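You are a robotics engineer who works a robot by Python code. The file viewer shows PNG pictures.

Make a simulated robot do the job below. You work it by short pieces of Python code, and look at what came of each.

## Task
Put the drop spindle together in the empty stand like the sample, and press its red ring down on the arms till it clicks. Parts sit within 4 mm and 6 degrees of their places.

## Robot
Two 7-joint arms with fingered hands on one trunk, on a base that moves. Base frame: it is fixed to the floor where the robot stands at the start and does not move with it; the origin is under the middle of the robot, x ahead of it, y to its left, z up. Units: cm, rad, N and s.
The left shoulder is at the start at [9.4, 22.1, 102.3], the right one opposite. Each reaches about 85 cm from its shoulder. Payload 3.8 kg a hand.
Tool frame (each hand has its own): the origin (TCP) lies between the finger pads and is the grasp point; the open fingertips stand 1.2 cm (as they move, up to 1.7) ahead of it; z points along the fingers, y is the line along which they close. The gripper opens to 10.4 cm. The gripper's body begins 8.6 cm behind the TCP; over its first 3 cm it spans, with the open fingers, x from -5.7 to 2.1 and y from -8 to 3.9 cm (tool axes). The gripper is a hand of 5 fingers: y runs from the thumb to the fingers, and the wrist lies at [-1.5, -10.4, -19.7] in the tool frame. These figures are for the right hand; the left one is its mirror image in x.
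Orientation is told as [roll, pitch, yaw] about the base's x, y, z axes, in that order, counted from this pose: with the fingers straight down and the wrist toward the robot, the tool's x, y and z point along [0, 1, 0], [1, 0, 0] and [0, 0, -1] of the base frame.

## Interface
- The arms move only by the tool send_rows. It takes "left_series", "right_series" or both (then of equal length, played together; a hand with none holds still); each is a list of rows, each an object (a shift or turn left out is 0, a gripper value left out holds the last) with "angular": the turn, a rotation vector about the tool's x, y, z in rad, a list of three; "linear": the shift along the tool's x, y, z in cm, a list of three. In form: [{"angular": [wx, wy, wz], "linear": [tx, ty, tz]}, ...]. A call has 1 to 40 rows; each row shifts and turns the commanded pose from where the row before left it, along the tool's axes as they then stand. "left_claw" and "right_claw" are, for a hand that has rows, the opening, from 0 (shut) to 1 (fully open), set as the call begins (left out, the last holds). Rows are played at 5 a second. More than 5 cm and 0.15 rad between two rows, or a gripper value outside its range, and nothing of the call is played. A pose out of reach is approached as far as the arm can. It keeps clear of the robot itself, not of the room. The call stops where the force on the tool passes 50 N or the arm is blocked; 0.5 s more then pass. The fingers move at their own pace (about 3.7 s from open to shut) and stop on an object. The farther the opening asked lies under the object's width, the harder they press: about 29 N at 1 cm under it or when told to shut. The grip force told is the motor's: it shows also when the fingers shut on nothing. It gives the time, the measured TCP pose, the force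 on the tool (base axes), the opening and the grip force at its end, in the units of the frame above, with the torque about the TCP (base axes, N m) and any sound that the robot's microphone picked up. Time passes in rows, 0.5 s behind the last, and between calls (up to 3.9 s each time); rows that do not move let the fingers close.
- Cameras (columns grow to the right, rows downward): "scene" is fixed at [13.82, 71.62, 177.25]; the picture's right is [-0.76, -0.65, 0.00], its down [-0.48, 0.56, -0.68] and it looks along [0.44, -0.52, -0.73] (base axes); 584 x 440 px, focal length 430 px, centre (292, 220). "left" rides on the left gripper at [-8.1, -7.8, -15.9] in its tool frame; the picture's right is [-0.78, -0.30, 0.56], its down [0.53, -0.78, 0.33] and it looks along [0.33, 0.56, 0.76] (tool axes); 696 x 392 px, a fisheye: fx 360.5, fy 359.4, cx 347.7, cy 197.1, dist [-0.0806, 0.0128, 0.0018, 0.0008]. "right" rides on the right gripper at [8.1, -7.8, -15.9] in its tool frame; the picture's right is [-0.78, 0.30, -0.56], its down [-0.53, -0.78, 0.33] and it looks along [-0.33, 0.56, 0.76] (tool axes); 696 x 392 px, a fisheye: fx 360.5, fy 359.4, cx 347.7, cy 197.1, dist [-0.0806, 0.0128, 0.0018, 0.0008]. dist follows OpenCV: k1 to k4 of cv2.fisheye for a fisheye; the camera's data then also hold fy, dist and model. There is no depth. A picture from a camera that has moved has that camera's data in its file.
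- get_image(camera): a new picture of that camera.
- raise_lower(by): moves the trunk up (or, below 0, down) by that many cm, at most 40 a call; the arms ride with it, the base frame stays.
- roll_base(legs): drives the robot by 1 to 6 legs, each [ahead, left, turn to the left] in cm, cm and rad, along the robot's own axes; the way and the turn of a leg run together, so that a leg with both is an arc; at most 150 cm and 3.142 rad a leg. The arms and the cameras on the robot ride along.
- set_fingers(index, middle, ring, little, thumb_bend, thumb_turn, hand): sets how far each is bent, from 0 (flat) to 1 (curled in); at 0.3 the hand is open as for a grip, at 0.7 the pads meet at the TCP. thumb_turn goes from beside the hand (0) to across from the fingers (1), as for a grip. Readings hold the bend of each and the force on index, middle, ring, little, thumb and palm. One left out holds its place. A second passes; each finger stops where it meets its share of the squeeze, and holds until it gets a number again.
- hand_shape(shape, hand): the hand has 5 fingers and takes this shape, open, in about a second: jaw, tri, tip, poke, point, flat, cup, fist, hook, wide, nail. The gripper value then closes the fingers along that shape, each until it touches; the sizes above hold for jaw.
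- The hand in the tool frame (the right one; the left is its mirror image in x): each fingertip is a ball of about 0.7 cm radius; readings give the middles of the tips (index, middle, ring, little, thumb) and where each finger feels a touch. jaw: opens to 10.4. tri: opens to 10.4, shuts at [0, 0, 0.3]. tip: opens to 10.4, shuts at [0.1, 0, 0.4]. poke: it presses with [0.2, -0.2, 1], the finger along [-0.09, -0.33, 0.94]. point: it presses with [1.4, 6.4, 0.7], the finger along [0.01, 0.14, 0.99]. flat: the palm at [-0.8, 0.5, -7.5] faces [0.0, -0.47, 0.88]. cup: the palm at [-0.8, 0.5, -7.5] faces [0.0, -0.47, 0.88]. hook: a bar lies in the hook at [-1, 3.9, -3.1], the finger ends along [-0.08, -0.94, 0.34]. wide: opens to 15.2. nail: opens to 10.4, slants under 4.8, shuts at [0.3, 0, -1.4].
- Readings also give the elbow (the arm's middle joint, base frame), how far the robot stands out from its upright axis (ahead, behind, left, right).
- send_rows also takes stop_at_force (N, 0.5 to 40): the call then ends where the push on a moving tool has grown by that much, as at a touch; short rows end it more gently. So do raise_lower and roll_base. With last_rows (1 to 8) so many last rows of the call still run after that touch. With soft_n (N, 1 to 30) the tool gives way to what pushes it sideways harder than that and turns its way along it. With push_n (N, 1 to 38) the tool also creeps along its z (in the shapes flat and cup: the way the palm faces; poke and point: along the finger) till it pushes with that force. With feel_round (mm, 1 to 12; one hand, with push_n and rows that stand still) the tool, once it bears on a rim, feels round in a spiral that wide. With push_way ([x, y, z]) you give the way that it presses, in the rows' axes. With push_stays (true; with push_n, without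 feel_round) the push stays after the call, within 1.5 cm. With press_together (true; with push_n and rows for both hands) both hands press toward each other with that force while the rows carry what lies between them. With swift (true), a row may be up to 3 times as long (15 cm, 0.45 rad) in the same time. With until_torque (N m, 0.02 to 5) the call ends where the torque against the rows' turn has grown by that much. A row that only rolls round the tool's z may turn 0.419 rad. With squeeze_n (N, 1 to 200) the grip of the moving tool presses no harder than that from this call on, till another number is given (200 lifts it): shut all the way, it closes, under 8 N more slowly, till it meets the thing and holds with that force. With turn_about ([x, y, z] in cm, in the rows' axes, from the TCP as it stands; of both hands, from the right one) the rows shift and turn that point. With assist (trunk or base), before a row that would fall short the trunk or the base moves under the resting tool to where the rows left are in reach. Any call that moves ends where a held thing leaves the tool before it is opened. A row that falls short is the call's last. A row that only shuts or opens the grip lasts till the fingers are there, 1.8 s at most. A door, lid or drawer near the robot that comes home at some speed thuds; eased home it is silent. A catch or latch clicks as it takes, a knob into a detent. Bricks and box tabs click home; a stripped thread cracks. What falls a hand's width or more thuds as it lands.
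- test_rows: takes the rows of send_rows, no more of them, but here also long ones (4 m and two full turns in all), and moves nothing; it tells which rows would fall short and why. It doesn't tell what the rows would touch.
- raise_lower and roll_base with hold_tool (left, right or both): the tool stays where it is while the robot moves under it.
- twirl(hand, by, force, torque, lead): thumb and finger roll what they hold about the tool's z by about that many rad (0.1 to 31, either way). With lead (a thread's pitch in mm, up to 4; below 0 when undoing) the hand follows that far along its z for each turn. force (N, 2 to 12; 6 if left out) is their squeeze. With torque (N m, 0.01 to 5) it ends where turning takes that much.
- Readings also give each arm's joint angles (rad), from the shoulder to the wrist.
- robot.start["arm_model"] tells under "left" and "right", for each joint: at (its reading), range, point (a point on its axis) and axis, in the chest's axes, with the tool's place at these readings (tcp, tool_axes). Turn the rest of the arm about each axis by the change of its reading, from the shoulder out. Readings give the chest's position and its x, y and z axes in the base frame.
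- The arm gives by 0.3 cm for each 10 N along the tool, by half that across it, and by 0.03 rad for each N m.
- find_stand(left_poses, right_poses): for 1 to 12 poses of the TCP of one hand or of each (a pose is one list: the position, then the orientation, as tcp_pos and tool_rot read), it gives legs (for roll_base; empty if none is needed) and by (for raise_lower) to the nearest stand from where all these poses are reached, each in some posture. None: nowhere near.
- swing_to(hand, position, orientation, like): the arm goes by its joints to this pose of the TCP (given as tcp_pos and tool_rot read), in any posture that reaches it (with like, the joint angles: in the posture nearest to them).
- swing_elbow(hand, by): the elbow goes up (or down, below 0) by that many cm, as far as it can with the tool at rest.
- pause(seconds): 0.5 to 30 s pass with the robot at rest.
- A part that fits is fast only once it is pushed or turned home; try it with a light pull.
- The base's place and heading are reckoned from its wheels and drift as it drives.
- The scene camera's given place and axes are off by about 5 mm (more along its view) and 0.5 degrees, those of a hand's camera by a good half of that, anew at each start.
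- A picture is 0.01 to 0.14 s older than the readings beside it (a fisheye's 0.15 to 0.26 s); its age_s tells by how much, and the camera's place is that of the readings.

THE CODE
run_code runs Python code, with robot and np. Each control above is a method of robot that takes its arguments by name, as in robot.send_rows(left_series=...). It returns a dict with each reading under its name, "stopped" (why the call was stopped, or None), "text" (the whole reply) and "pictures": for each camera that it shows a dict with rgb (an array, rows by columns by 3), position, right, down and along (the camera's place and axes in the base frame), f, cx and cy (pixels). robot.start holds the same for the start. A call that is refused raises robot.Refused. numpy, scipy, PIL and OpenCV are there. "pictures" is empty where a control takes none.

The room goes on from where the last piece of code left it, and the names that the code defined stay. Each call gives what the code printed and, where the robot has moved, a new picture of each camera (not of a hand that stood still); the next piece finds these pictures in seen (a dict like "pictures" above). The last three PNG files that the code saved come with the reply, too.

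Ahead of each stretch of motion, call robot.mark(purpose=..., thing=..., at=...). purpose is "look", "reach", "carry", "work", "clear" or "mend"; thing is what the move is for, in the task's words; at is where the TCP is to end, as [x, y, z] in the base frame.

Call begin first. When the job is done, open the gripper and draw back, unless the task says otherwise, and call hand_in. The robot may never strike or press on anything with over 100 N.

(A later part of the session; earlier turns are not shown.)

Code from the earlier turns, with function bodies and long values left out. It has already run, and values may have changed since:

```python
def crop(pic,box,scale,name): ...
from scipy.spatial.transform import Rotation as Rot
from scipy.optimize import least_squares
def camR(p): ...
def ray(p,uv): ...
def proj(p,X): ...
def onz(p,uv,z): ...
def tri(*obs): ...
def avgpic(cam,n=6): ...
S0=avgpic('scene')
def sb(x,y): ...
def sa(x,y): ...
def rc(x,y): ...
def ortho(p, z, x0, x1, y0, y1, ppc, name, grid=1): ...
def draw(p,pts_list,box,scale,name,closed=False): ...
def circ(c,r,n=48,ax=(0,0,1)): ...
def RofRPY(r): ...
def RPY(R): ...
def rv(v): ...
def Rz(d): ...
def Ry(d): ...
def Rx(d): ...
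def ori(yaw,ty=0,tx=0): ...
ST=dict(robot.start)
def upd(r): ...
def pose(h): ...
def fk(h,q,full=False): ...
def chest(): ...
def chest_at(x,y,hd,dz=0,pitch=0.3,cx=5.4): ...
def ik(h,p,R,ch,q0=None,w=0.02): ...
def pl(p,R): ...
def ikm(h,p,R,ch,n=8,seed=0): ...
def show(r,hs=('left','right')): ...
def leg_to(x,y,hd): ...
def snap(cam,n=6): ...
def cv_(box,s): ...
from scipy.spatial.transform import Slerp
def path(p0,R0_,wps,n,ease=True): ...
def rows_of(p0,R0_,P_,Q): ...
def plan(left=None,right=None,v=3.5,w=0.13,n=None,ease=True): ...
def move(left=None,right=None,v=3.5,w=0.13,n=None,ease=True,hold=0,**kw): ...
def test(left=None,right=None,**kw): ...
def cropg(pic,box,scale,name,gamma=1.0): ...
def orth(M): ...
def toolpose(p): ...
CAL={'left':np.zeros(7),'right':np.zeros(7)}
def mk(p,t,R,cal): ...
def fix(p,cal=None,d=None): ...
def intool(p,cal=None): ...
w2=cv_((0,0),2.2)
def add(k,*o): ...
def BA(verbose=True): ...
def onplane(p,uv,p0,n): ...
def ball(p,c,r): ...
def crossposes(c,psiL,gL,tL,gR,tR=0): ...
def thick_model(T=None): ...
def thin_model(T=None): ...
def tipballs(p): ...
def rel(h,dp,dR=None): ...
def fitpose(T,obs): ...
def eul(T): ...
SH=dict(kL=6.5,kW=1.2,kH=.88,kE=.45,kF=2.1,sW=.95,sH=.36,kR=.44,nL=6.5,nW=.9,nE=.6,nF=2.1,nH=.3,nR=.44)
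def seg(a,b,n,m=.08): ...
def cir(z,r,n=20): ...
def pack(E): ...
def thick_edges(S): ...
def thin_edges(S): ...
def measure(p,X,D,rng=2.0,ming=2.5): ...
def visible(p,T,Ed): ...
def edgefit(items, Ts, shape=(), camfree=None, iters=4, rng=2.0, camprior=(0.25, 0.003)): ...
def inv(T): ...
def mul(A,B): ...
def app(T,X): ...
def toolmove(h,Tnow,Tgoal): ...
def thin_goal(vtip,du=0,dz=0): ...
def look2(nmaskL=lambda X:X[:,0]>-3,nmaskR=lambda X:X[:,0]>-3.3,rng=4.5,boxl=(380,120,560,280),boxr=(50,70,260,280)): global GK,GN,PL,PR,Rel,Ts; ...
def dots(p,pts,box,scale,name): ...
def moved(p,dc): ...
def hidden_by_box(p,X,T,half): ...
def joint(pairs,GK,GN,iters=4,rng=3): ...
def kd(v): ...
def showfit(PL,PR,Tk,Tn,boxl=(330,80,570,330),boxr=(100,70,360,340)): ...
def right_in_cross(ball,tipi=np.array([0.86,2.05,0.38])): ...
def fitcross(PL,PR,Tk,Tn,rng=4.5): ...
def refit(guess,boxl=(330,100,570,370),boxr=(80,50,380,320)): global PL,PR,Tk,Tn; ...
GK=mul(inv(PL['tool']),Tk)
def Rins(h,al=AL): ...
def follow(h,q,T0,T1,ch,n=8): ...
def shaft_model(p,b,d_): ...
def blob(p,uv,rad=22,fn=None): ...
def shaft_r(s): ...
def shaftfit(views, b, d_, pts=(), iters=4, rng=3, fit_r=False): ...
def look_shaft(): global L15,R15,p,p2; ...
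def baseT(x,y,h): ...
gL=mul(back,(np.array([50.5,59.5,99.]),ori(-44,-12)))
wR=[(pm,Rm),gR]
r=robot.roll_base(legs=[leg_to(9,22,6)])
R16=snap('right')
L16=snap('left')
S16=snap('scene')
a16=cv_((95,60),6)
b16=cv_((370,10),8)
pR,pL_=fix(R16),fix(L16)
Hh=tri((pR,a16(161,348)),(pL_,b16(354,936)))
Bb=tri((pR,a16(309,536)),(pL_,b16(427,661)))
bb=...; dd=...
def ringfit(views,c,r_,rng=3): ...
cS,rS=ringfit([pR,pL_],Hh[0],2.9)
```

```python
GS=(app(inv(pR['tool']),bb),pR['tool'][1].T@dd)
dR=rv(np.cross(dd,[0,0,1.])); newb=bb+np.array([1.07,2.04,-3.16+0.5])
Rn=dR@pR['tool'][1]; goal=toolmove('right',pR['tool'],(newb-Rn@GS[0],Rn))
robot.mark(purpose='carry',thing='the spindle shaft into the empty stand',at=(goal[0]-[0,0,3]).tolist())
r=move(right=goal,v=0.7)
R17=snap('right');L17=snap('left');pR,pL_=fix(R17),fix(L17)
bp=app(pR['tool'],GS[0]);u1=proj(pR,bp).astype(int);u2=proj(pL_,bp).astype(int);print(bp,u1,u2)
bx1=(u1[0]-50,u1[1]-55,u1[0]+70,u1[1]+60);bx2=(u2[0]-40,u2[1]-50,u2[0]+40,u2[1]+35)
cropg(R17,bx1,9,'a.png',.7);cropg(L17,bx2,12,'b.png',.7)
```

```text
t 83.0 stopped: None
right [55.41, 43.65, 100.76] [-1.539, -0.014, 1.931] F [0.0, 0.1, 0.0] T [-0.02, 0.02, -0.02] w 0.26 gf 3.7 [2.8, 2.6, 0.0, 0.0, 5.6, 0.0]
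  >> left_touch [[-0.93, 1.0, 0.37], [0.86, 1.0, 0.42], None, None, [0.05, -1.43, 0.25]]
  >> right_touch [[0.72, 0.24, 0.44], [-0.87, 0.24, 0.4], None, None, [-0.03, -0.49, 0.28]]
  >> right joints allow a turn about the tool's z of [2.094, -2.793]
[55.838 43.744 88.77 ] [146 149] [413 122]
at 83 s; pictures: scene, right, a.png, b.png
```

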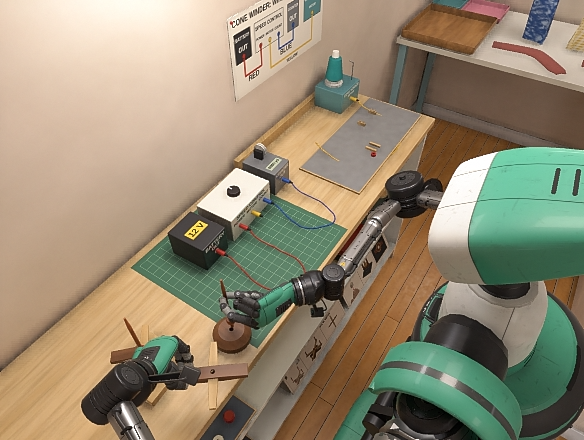

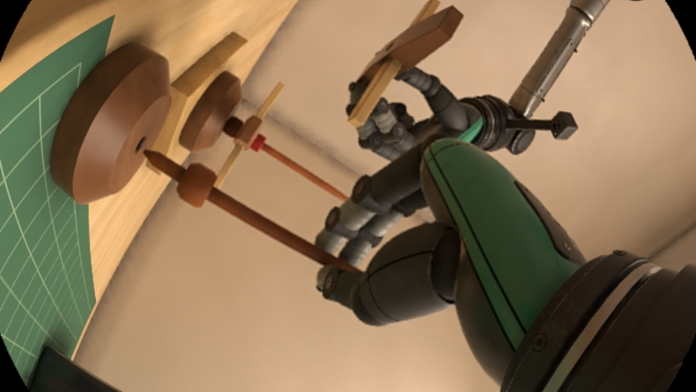

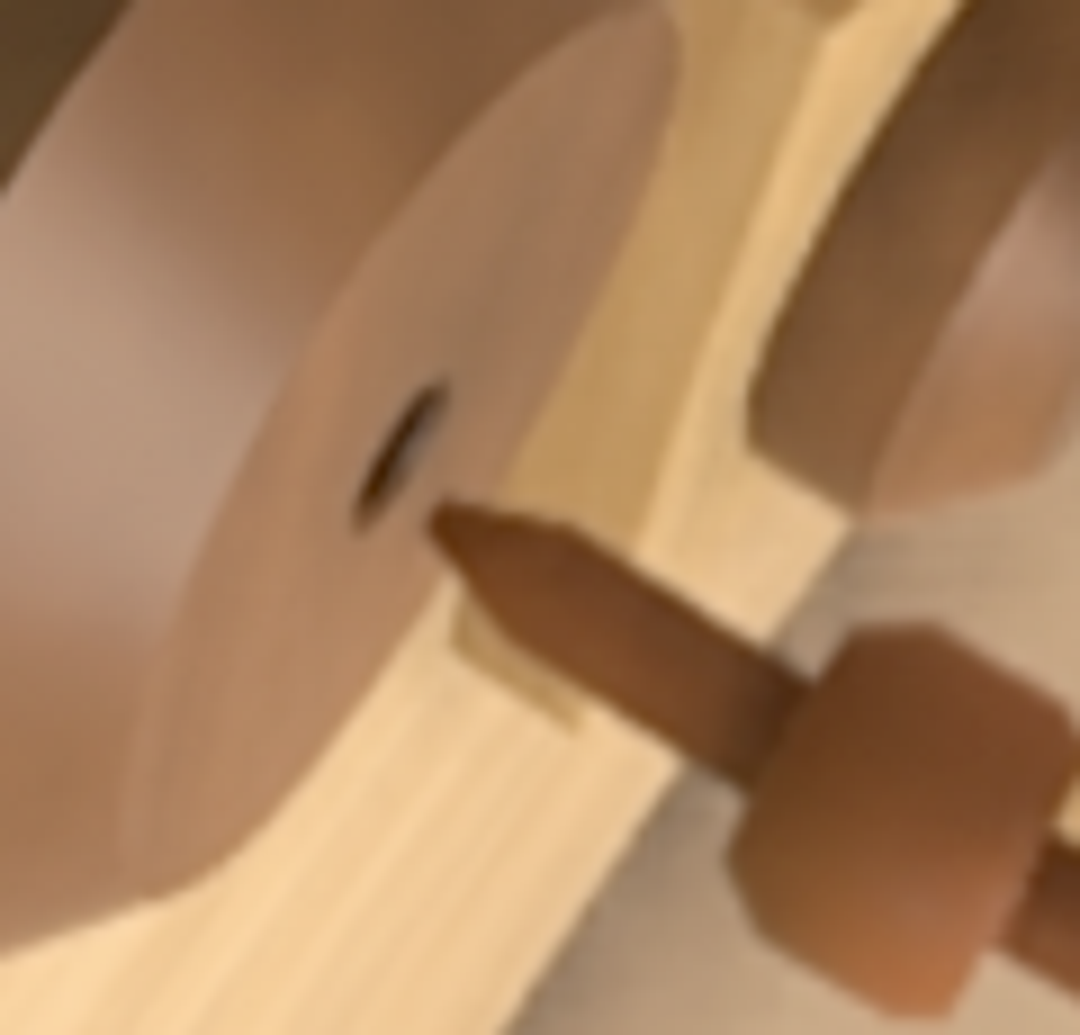

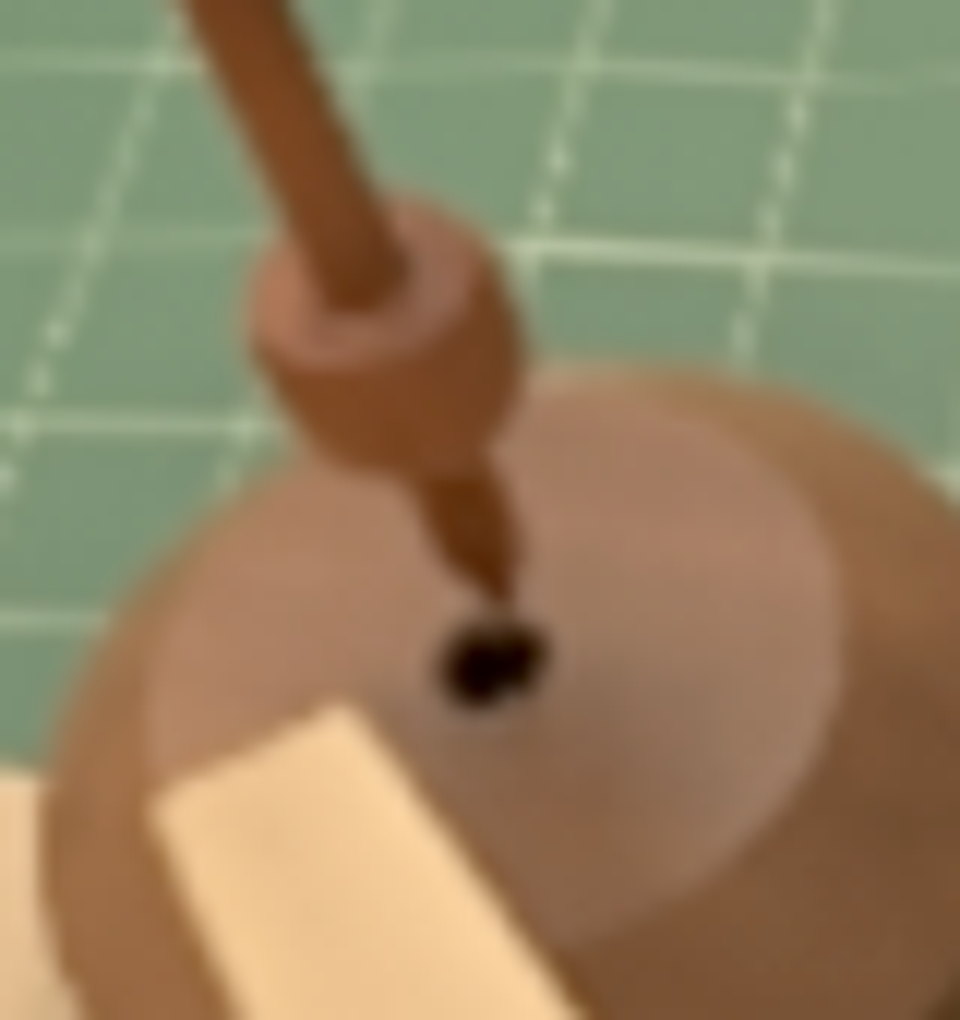

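```python
a17=cv_(bx1,9);b17=cv_(bx2,12)
Hh=tri((pR,a17(402,455)),(pL_,b17(493,663)));Bb=tri((pR,a17(434,516)),(pL_,b17(503,603)));print(Hh,Bb);dl=Hh[0]-Bb[0];print(dl)
bb,dd=shaftfit([(pR,np.r_[np.arange(1.1,2.3,.25),np.arange(4.6,10.3,.25)]),(pL_,np.r_[np.arange(1.0,1.6,.2),np.arange(5.4,8.5,.2)])],Bb[0],[0,0,1],pts=[(pR,0,a17(434,516)),(pL_,0,b17(503,603))],rng=3)
assert np.linalg.norm(dl[:2])<0.5
r=move(right=[rel('right',[dl[0],dl[1],-0.15]),rel('right',[dl[0],dl[1],dl[2]-2.7])],v=0.17,ease=False,stop_at_force=2.0)
R18=snap('right');L18=snap('left')
cropg(R18,(90,50,360,300),5,'a.png',.7);cropg(L18,bx2,12,'b.png',.7)
```

```text
(array([55.905, 43.91 , 88.272]), [array([-0.1, -0.9]), array([-0.3, -0.4])]) (array([55.828, 43.583, 88.718]), [array([-0.1, -1.2]), array([-0.4, -0.5])])
[ 0.078  0.328 -0.445]
n 103 med 0.09957182268363675 dr -0.009241010974858748 b [55.83  43.529 88.756] d [0.002 0.018 1.   ]
t 89.3 stopped: None
right [55.48, 43.97, 97.71] [-1.539, -0.014, 1.931] F [-0.2, 0.5, 0.4] T [-0.02, -0.02, 0.0] w 0.11 gf 3.7 [2.8, 2.7, 0.1, 0.0, 5.4, 0.0]
  >> left_touch [[-0.9, 0.99, 0.36], [0.89, 0.93, 0.4], None, None, [-0.05, -1.41, 0.34]]
  >> right_touch [[0.8, 0.23, 0.43], [-0.87, 0.25, 0.42], None, None, [0.07, -0.44, 0.25]]
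  >> right joints allow a turn about the tool's z of [2.094, -2.793]
at 89 s; pictures: scene, right, a.png, b.png
```

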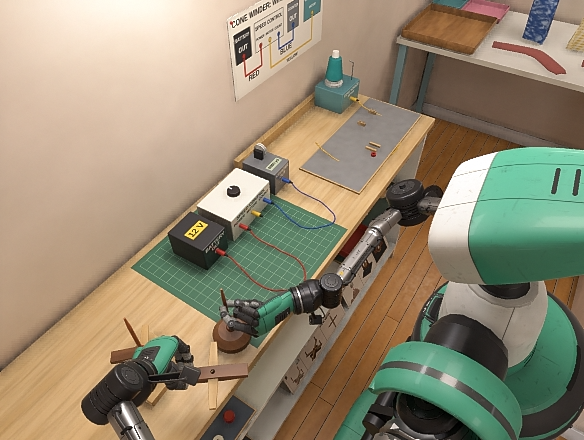

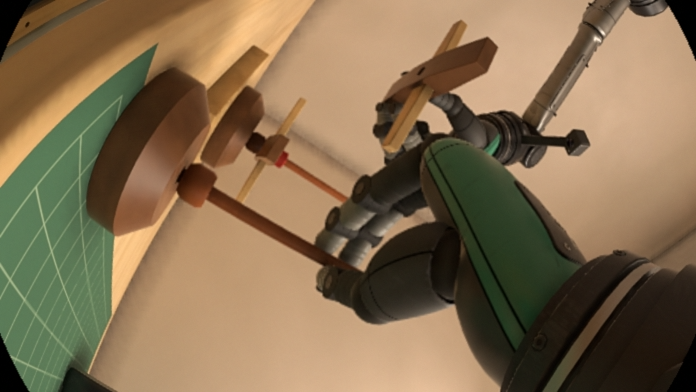

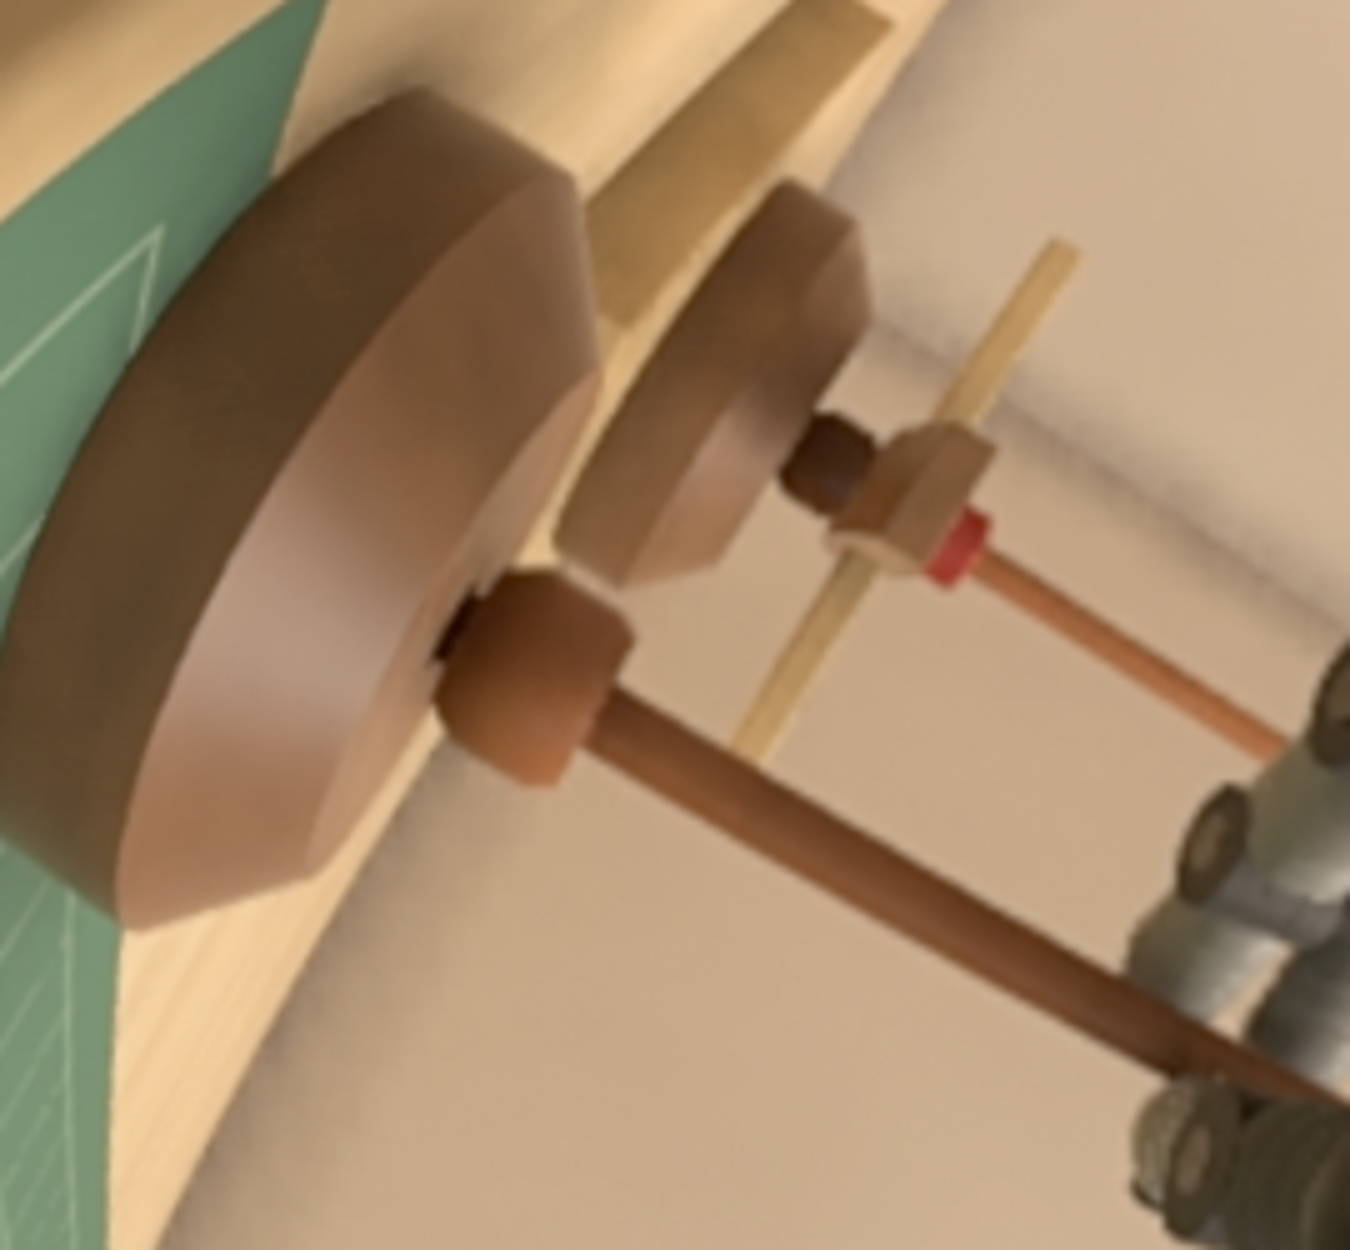

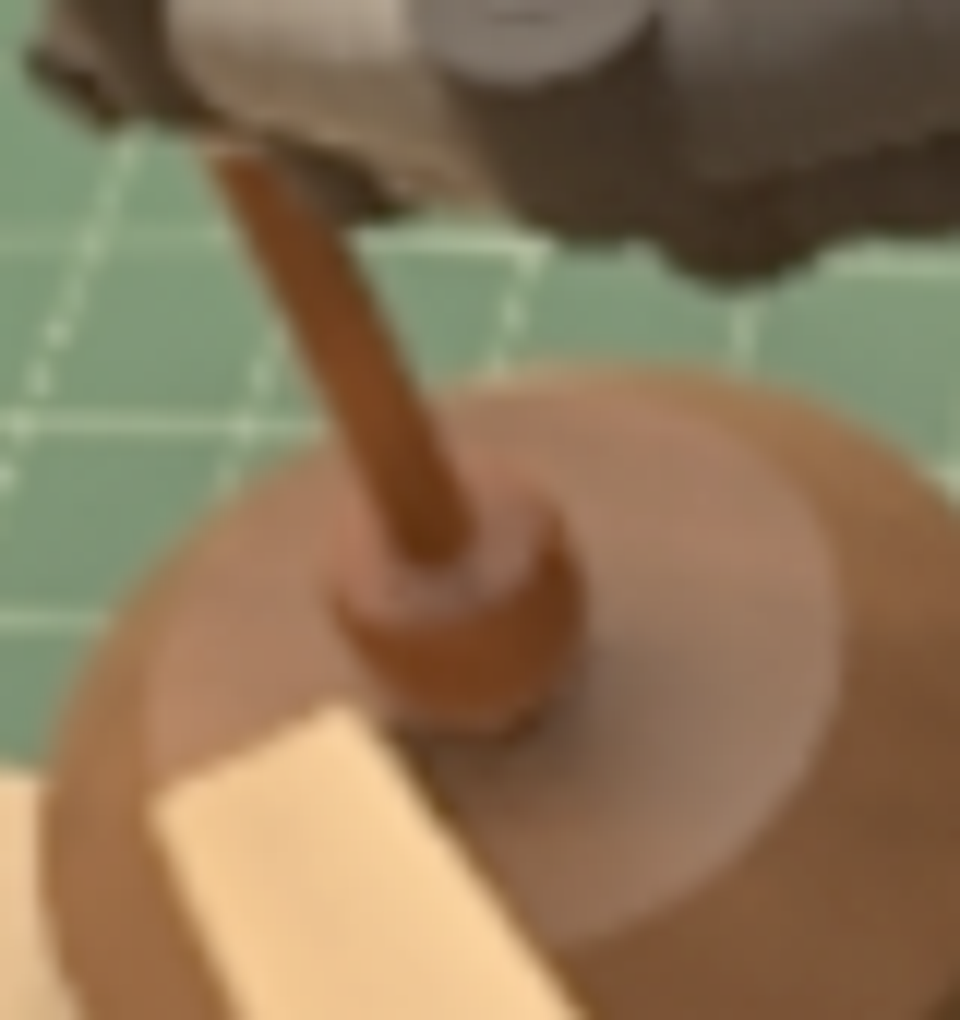

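```python
r=move(right=rel('right',[0,-0.08,-0.3]),v=0.085,ease=False,stop_at_force=1.6)
R19=snap('right');cropg(R19,(140,130,260,240),9,'a.png',.7)
TIP=np.array([55.9,43.9,104.8])
for t,R in [([50,34,106],Rins(20,3)),([51,33,104],Rins(30,3)),([52,31,103],Rins(35,3)@Rz(-25)),([53,30,101],Slerp([0,1],Rot.from_matrix([Rins(20,3),ori(-5,20)]))(0.35).as_matrix())]:
    q=mk(R19,np.array(t,float),R,CAL['right']);print(q['position'],proj(q,[TIP,TIP-[0,0,15],TIP+[-5,-5,1],TIP+[5,-5,1],TIP+[-5,5,1]]).round().tolist())
```

```text
t 90.4 stopped: stopped in row 3 (right hand): the force on the tool changed by as much as was asked; the commanded pose now lies on the row's line, as far along as the tool got
right [55.49, 44.01, 97.67] [-1.541, -0.016, 1.931] F [0.7, 0.1, 1.1] T [0.03, -0.03, -0.03] w 0.1 gf 3.8 [2.7, 2.5, 0.0, 0.0, 5.3, 0.0]
  >> left_touch [[-0.93, 1.02, 0.35], [0.89, 1.01, 0.39], None, None, [0.02, -1.42, 0.3]]
  >> right_touch [[0.79, 0.22, 0.41], [-0.92, 0.21, 0.42], None, None, [0.02, -0.55, 0.37]]
  >> right joints allow a turn about the tool's z of [2.094, -2.793]
  >> stopped in row 3 (right hand) the force on the tool changed by as much as was asked; the commanded pose now lies on the row's line, as far along as the tool got
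[37.154 20.943 98.923] [[301.0, 202.0], [156.0, 109.0], [337.0, 211.0], [270.0, 279.0], [351.0, 139.0]]
[40.617 17.911 96.923] [[316.0, 219.0], [171.0, 128.0], [362.0, 217.0], [289.0, 297.0], [358.0, 159.0]]
[44.646 13.044 99.989] [[348.0, 249.0], [252.0, 123.0], [394.0, 245.0], [299.0, 307.0], [400.0, 215.0]]
[ 33.647  26.801 100.107] [[357.0, 82.0], [174.0, 113.0], [394.0, 94.0], [376.0, 163.0], [361.0, -3.0]]
at 90 s; pictures: scene, a.png
```

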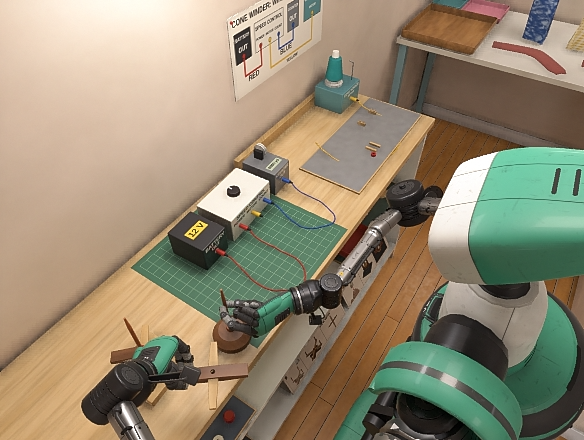

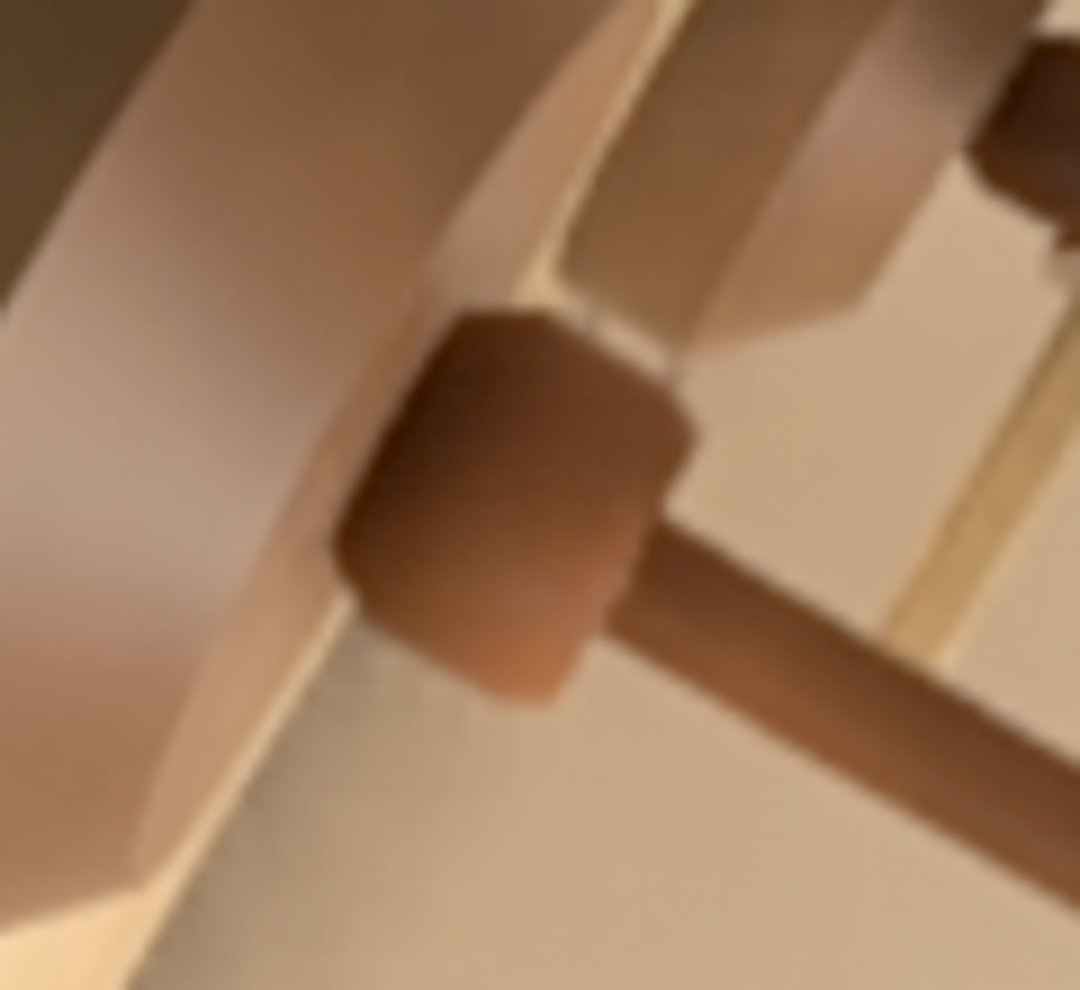

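```python
p0,R0_=pose('right')
gR=(np.array([53,31.5,102.]),Slerp([0,1],Rot.from_matrix([Rins(20,3),ori(-5,20)]))(0.25).as_matrix())
robot.mark(purpose='clear',thing='the spindle shaft',at=gR[0].tolist())
o=plan(right=[(p0-3.2*R0_[:,2],R0_),(p0-4.5*R0_[:,2]-3*R0_[:,1]+[0,0,1],R0_),gR],v=1.8,w=0.1);o['right_series']=[{} for _ in range(5)]+o['right_series']
r=robot.send_rows(**o,right_claw=0.3);show(r,['right'])
assert r['stopped'] is None
RK=Rz(50)
Tkg=(TIP+RK@np.array([2.6,2.6,2.0]),RK)
gL=mul(Tkg,inv(GK));print(gL[0],RPY(gL[1]))
robot.mark(purpose='carry',thing='the crossed arms onto the shaft',at=mul((np.array([55.9,43.9,90.9]),RK),inv(GK))[0].tolist())
p0,R0_=pose('left')
r=move(left=[(p0+(gL[0]-p0)*[.35,.45,.8],gL[1]),gL],v=1.8)
R20=snap('right');L20=snap('left');S20=snap('scene')
crop(R20,(140,0,500,250),4,'a.png');crop(L20,(330,100,570,340),5,'b.png')
```

```text
t 96.4 stopped: None
right [53.07, 31.56, 101.93] [-1.149, -0.379, 1.512] F [0.0, 0.2, -0.8] T [0.02, -0.02, -0.05] w 3.14 gf 0.1 [0.0, 0.1, 0.1, 0.0, 0.0, 0.0]
  >> left_touch [[-0.91, 0.95, 0.37], [0.93, 1.01, 0.45], None, None, [-0.03, -1.45, 0.3]]
  >> right joints allow a turn about the tool's z of [2.094, -4.014]
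[ 59.072  51.451 107.367] [-0.212 -0.004 -0.705]
t 99.4 stopped: None
left [59.02, 51.5, 107.46] [-0.212, -0.003, -0.707] F [-0.2, -0.5, -0.5] T [0.01, 0.01, -0.01] w 1.63 gf 21.8 [9.0, 10.1, 0.0, 0.0, 19.0, 0.0]
  >> left_touch [[-0.91, 0.98, 0.35], [0.87, 1.0, 0.43], None, None, [-0.09, -1.39, 0.31]]
  >> left joints allow a turn about the tool's z of [1.222, -2.967]
at 99 s; pictures: scene, right, left, a.png, b.png
```

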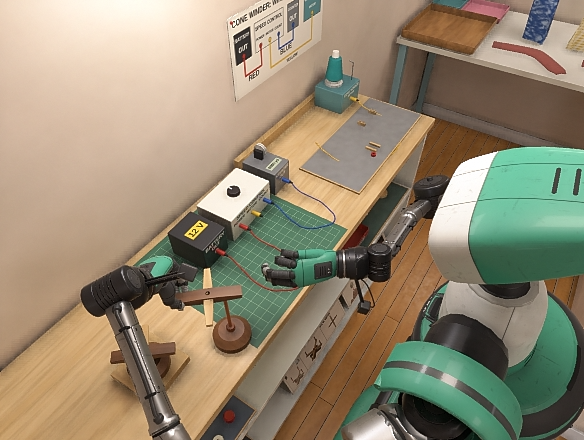

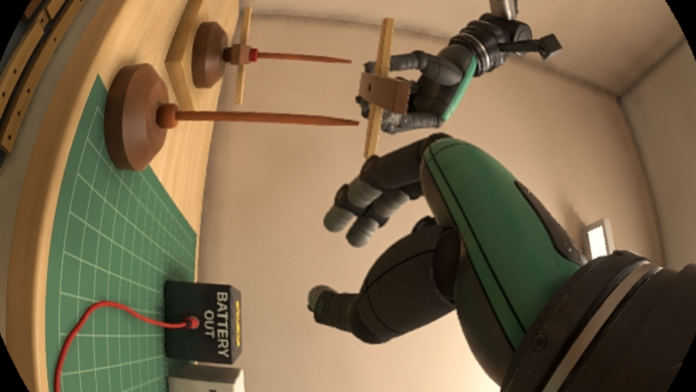

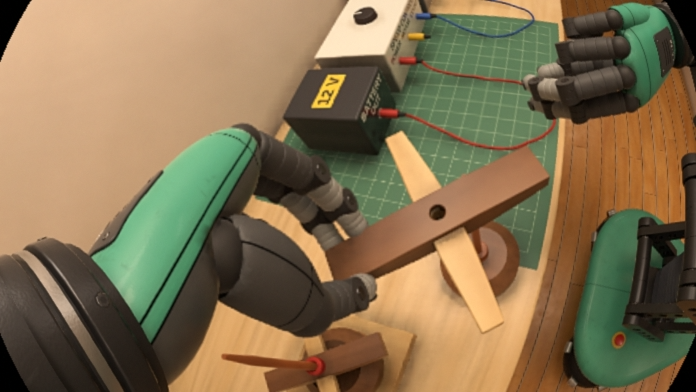

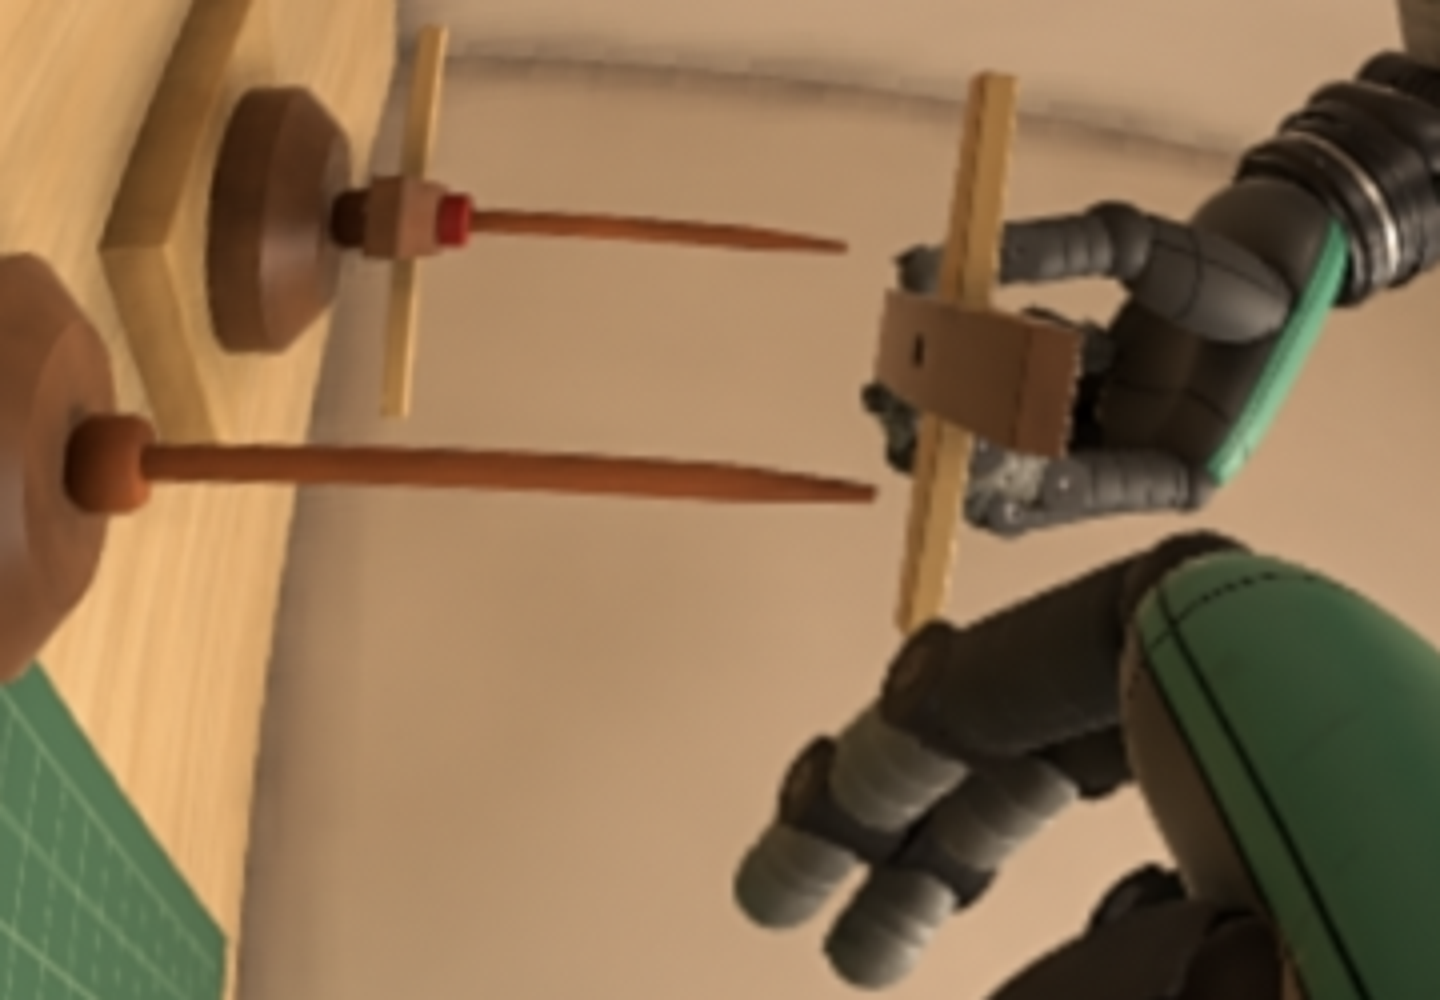

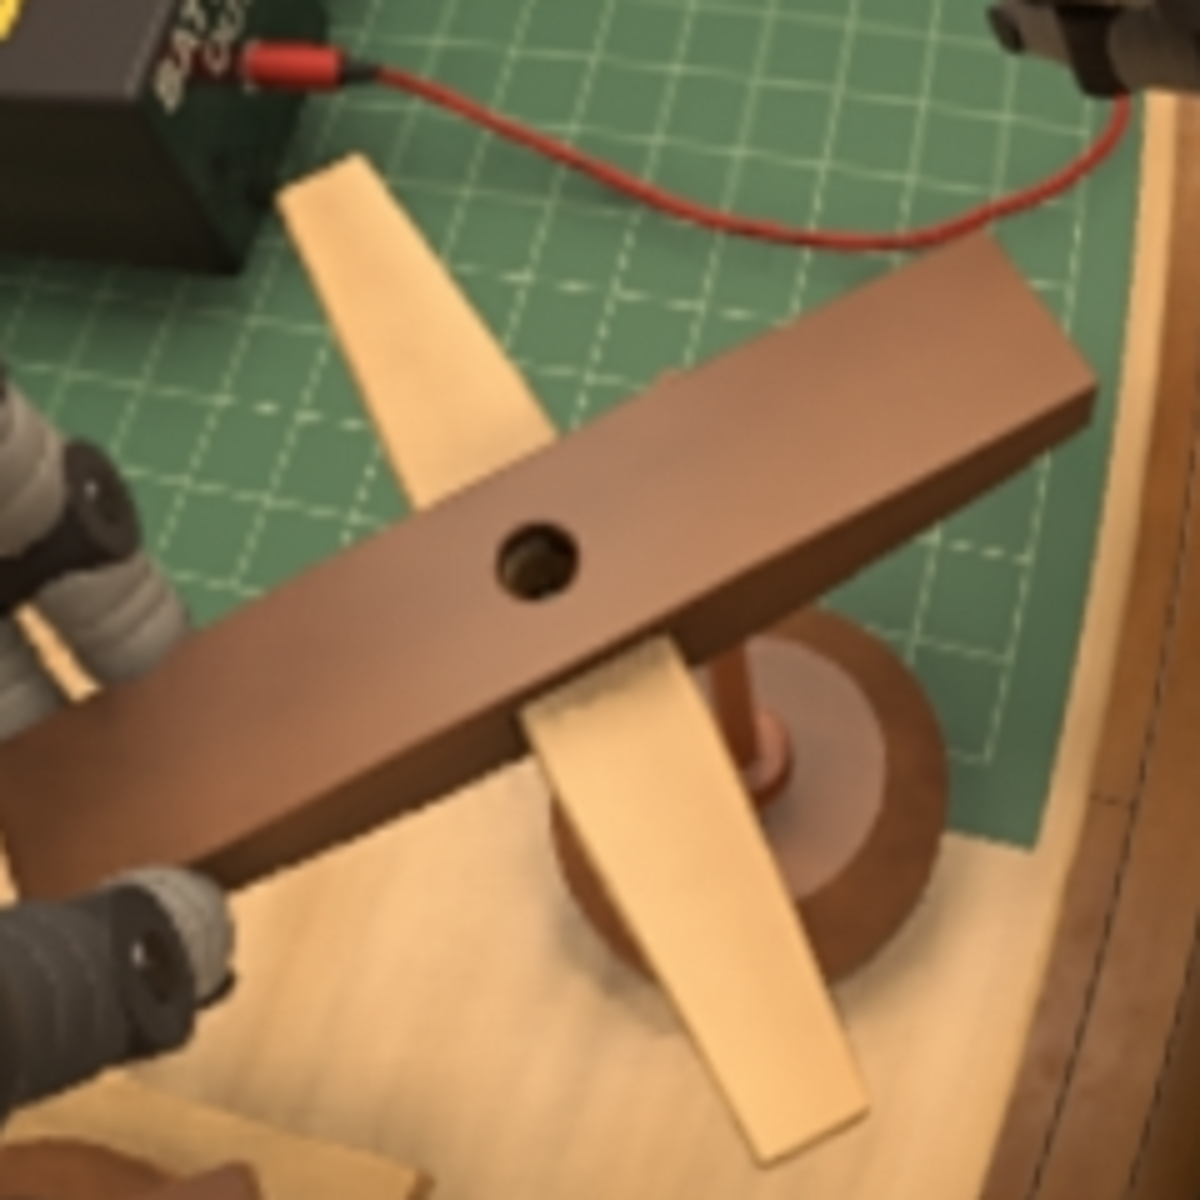

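```python
a20=cv_((140,0),4);b20=cv_((330,100),5)
pR,pL_=fix(R20),fix(L20)
Tk_=mul(pL_['tool'],GK)
PL,_,Tk,Tn=fitcross(pL_,None,Tk_,mul(Tk_,(np.array([0,0,-.04]),Rz(90))))
print('under hole',proj(pR,app(Tk,[0,0,-.89])),a20(918,349),'thin end',proj(pR,app(Tn,[6.5,.58,.35])),a20(1016,75))
T=tri((pR,a20(877,493)),(pL_,b20(675,386)));print(T,app(inv(Tk),T[0]))
print(tri((pR,a20(848,247)),(pL_,(222,356))))
cropg(L20,(445,155,490,195),20,'a.png',1)
pts=[]
for T_,fn in ((Tk,thick_edges),(Tn,thin_edges)):
    Ed=fn(SH); pts+=list(app(T_,Ed[0][visible(pR,T_,Ed)]))
dots(pR,pts+list(app(Tk,circ([0,0,-.89],.42,12))),(330,10,430,170),7,'b.png')
cropg(S20,(170,255,260,360),10,'c.png',.8)
```

```text
n 155 med px 0.10480337593853838 dc [0. 0. 0. 0. 0. 0.] {}
n 156 med px 0.10194643607972877 dc [0. 0. 0. 0. 0. 0.] {}
rel (array([0.01, 0.33, 0.03]), array([90. ,  2.8, -1.4])) end [ 0.017 -6.158  0.348] thick (array([ 55.73,  47.65, 106.61]), array([50.2, -0.6,  0.6])) in grip (array([ 0.07, -0.1 , -0.28]), array([ 0.3, -0.6,  0.6]))
under hole [367.777  89.022] (369.5, 87.25) thin end [389.65   16.215] (394.0, 18.75)
(array([ 56.008,  43.866, 104.687]), [array([-0.2, -0.5]), array([-0.2, -0.7])]) [-2.748 -2.654 -1.863]
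(array([ 63.788,  61.073, 106.923]), [array([0. , 0.2]), array([0.1, 0.3])])
at 99 s; pictures: a.png, b.png, c.png
```

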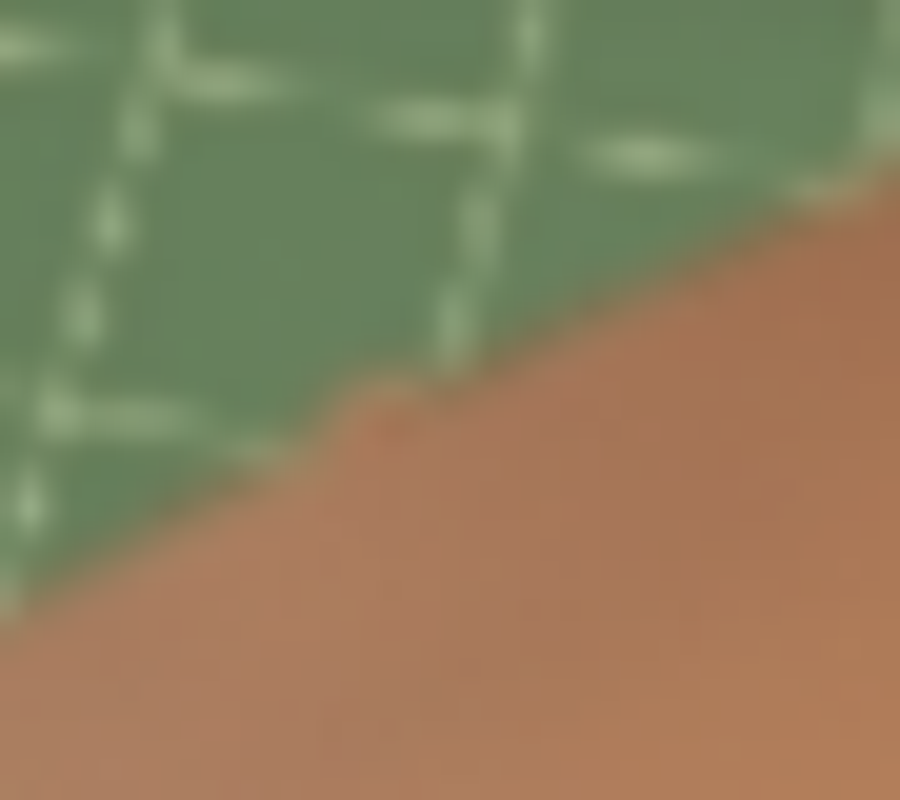

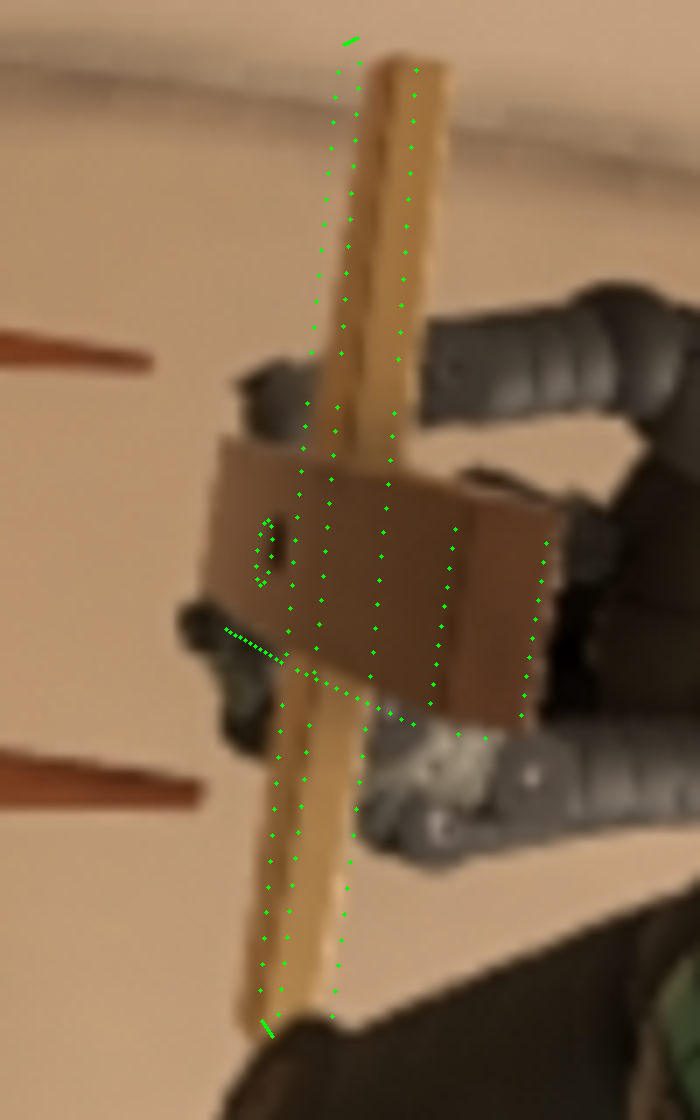

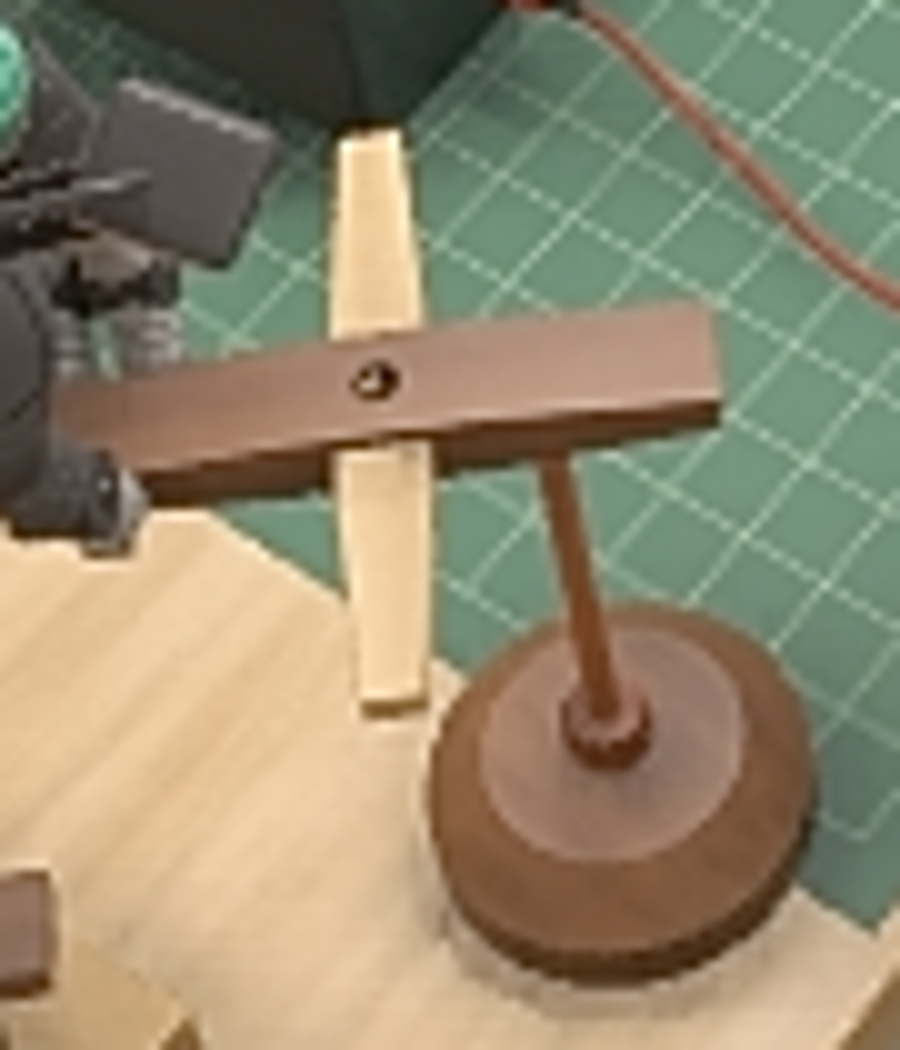

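```python
PL,PR,Tk,Tn=fitcross(pL_,pR,Tk_,mul(Tk_,(np.array([0,0,-.04]),Rz(90))),rng=3)
print('under hole',proj(PR,app(Tk,[0,0,-.89])),a20(918,349))
uvt=(445+385/20,155+432/20)
T=tri((PR,a20(877,493)),(PL,uvt));print(T,app(inv(Tk),T[0]))
T2=tri((pR,a20(877,493)),(PL,uvt));print(T2,app(inv(Tk_),T2[0]))
pts=[]
for T_,fn in ((Tk,thick_edges),(Tn,thin_edges)):
    Ed=fn(SH); pts+=list(app(T_,Ed[0][visible(PR,T_,Ed)]))
dots(PR,pts+list(app(Tk,circ([0,0,-.89],.42,12))),(330,10,430,170),7,'b.png')
```

```text
n 300 med px 0.1871705551922221 dc [ 0.014 -0.186 -0.221 -0.001 -0.015 -0.001] {}
n 301 med px 0.180221309557431 dc [ 0.007 -0.014 -0.004 -0.001 -0.002  0.001] {}
rel (array([-0.01,  0.09, -0.03]), array([90.1,  0.6,  1.8])) end [-0.004 -6.412  0.04 ] thick (array([ 55.73,  47.65, 106.6 ]), array([50.2, -0.5,  0.6])) in grip (array([ 0.07, -0.11, -0.29]), array([ 0.3, -0.5,  0.6]))
under hole [369.486  88.161] (369.5, 87.25)
(array([ 56.11 ,  43.777, 104.544]), [array([-0.2, -0.4]), array([-0.1, -0.6])]) [-2.748 -2.789 -2.   ]
(array([ 56.048,  43.874, 104.707]), [array([-0.1, -0.2]), array([-0.1, -0.3])]) [-2.61  -2.779 -2.182]
at 99 s; pictures: b.png
```

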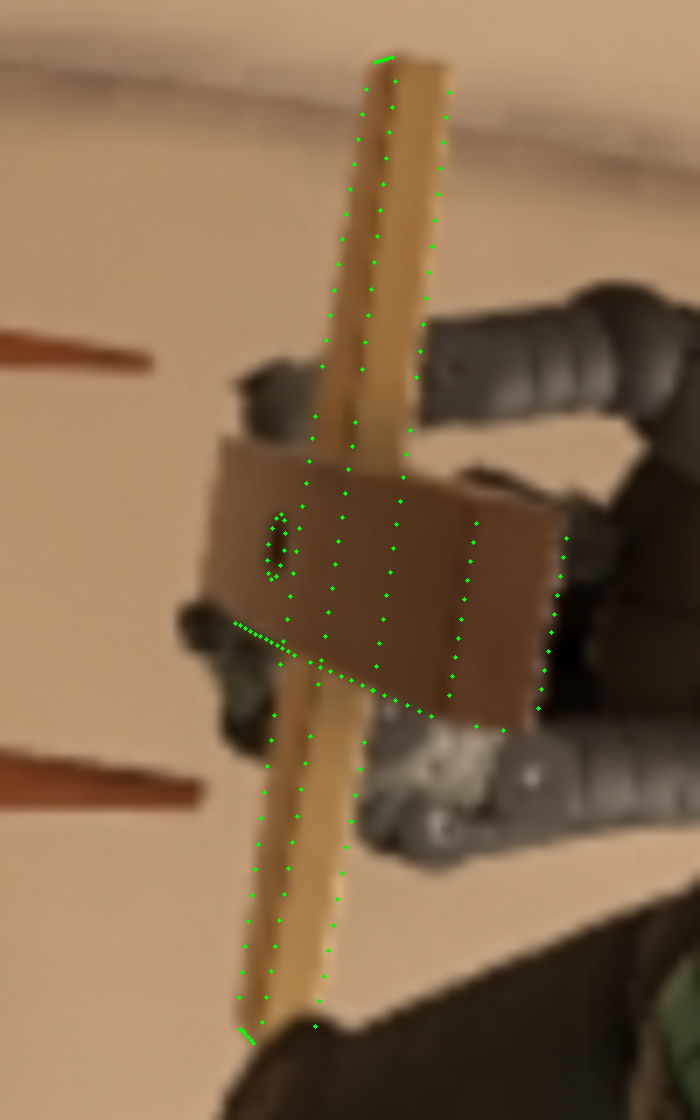

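```python
GK=mul(inv(PL['tool']),Tk); TIP=T[0]; PRfix=PR
Tkg=(TIP+[0,0,1.35],Rz(50))
r=move(left=toolmove('left',PL['tool'],mul(Tkg,inv(GK))),v=0.7)
R21=snap('right');L21=snap('left');S21=snap('scene')
cropg(R21,(325,80,425,165),11,'a.png',.7);cropg(L21,(380,150,520,330),6,'b.png',.7);cropg(S21,(180,250,270,360),9,'c.png',.8)
print(app(mul(fix(L21)['tool'],GK),[0,0,-.89]),TIP)
```

```text
t 101.3 stopped: None
left [59.46, 47.54, 106.71] [-0.221, -0.012, -0.708] F [-0.2, -1.0, -1.3] T [0.0, 0.03, 0.01] w 1.63 gf 22.1 [9.0, 10.1, 0.0, 0.0, 19.0, 0.0]
  >> left_touch [[-0.91, 1.01, 0.41], [0.87, 1.0, 0.35], None, None, [-0.08, -1.42, 0.35]]
  >> left joints allow a turn about the tool's z of [1.222, -2.967]
[ 56.178  43.691 104.982] [ 56.11   43.777 104.544]
at 101 s; pictures: scene, left, a.png, b.png, c.png
```

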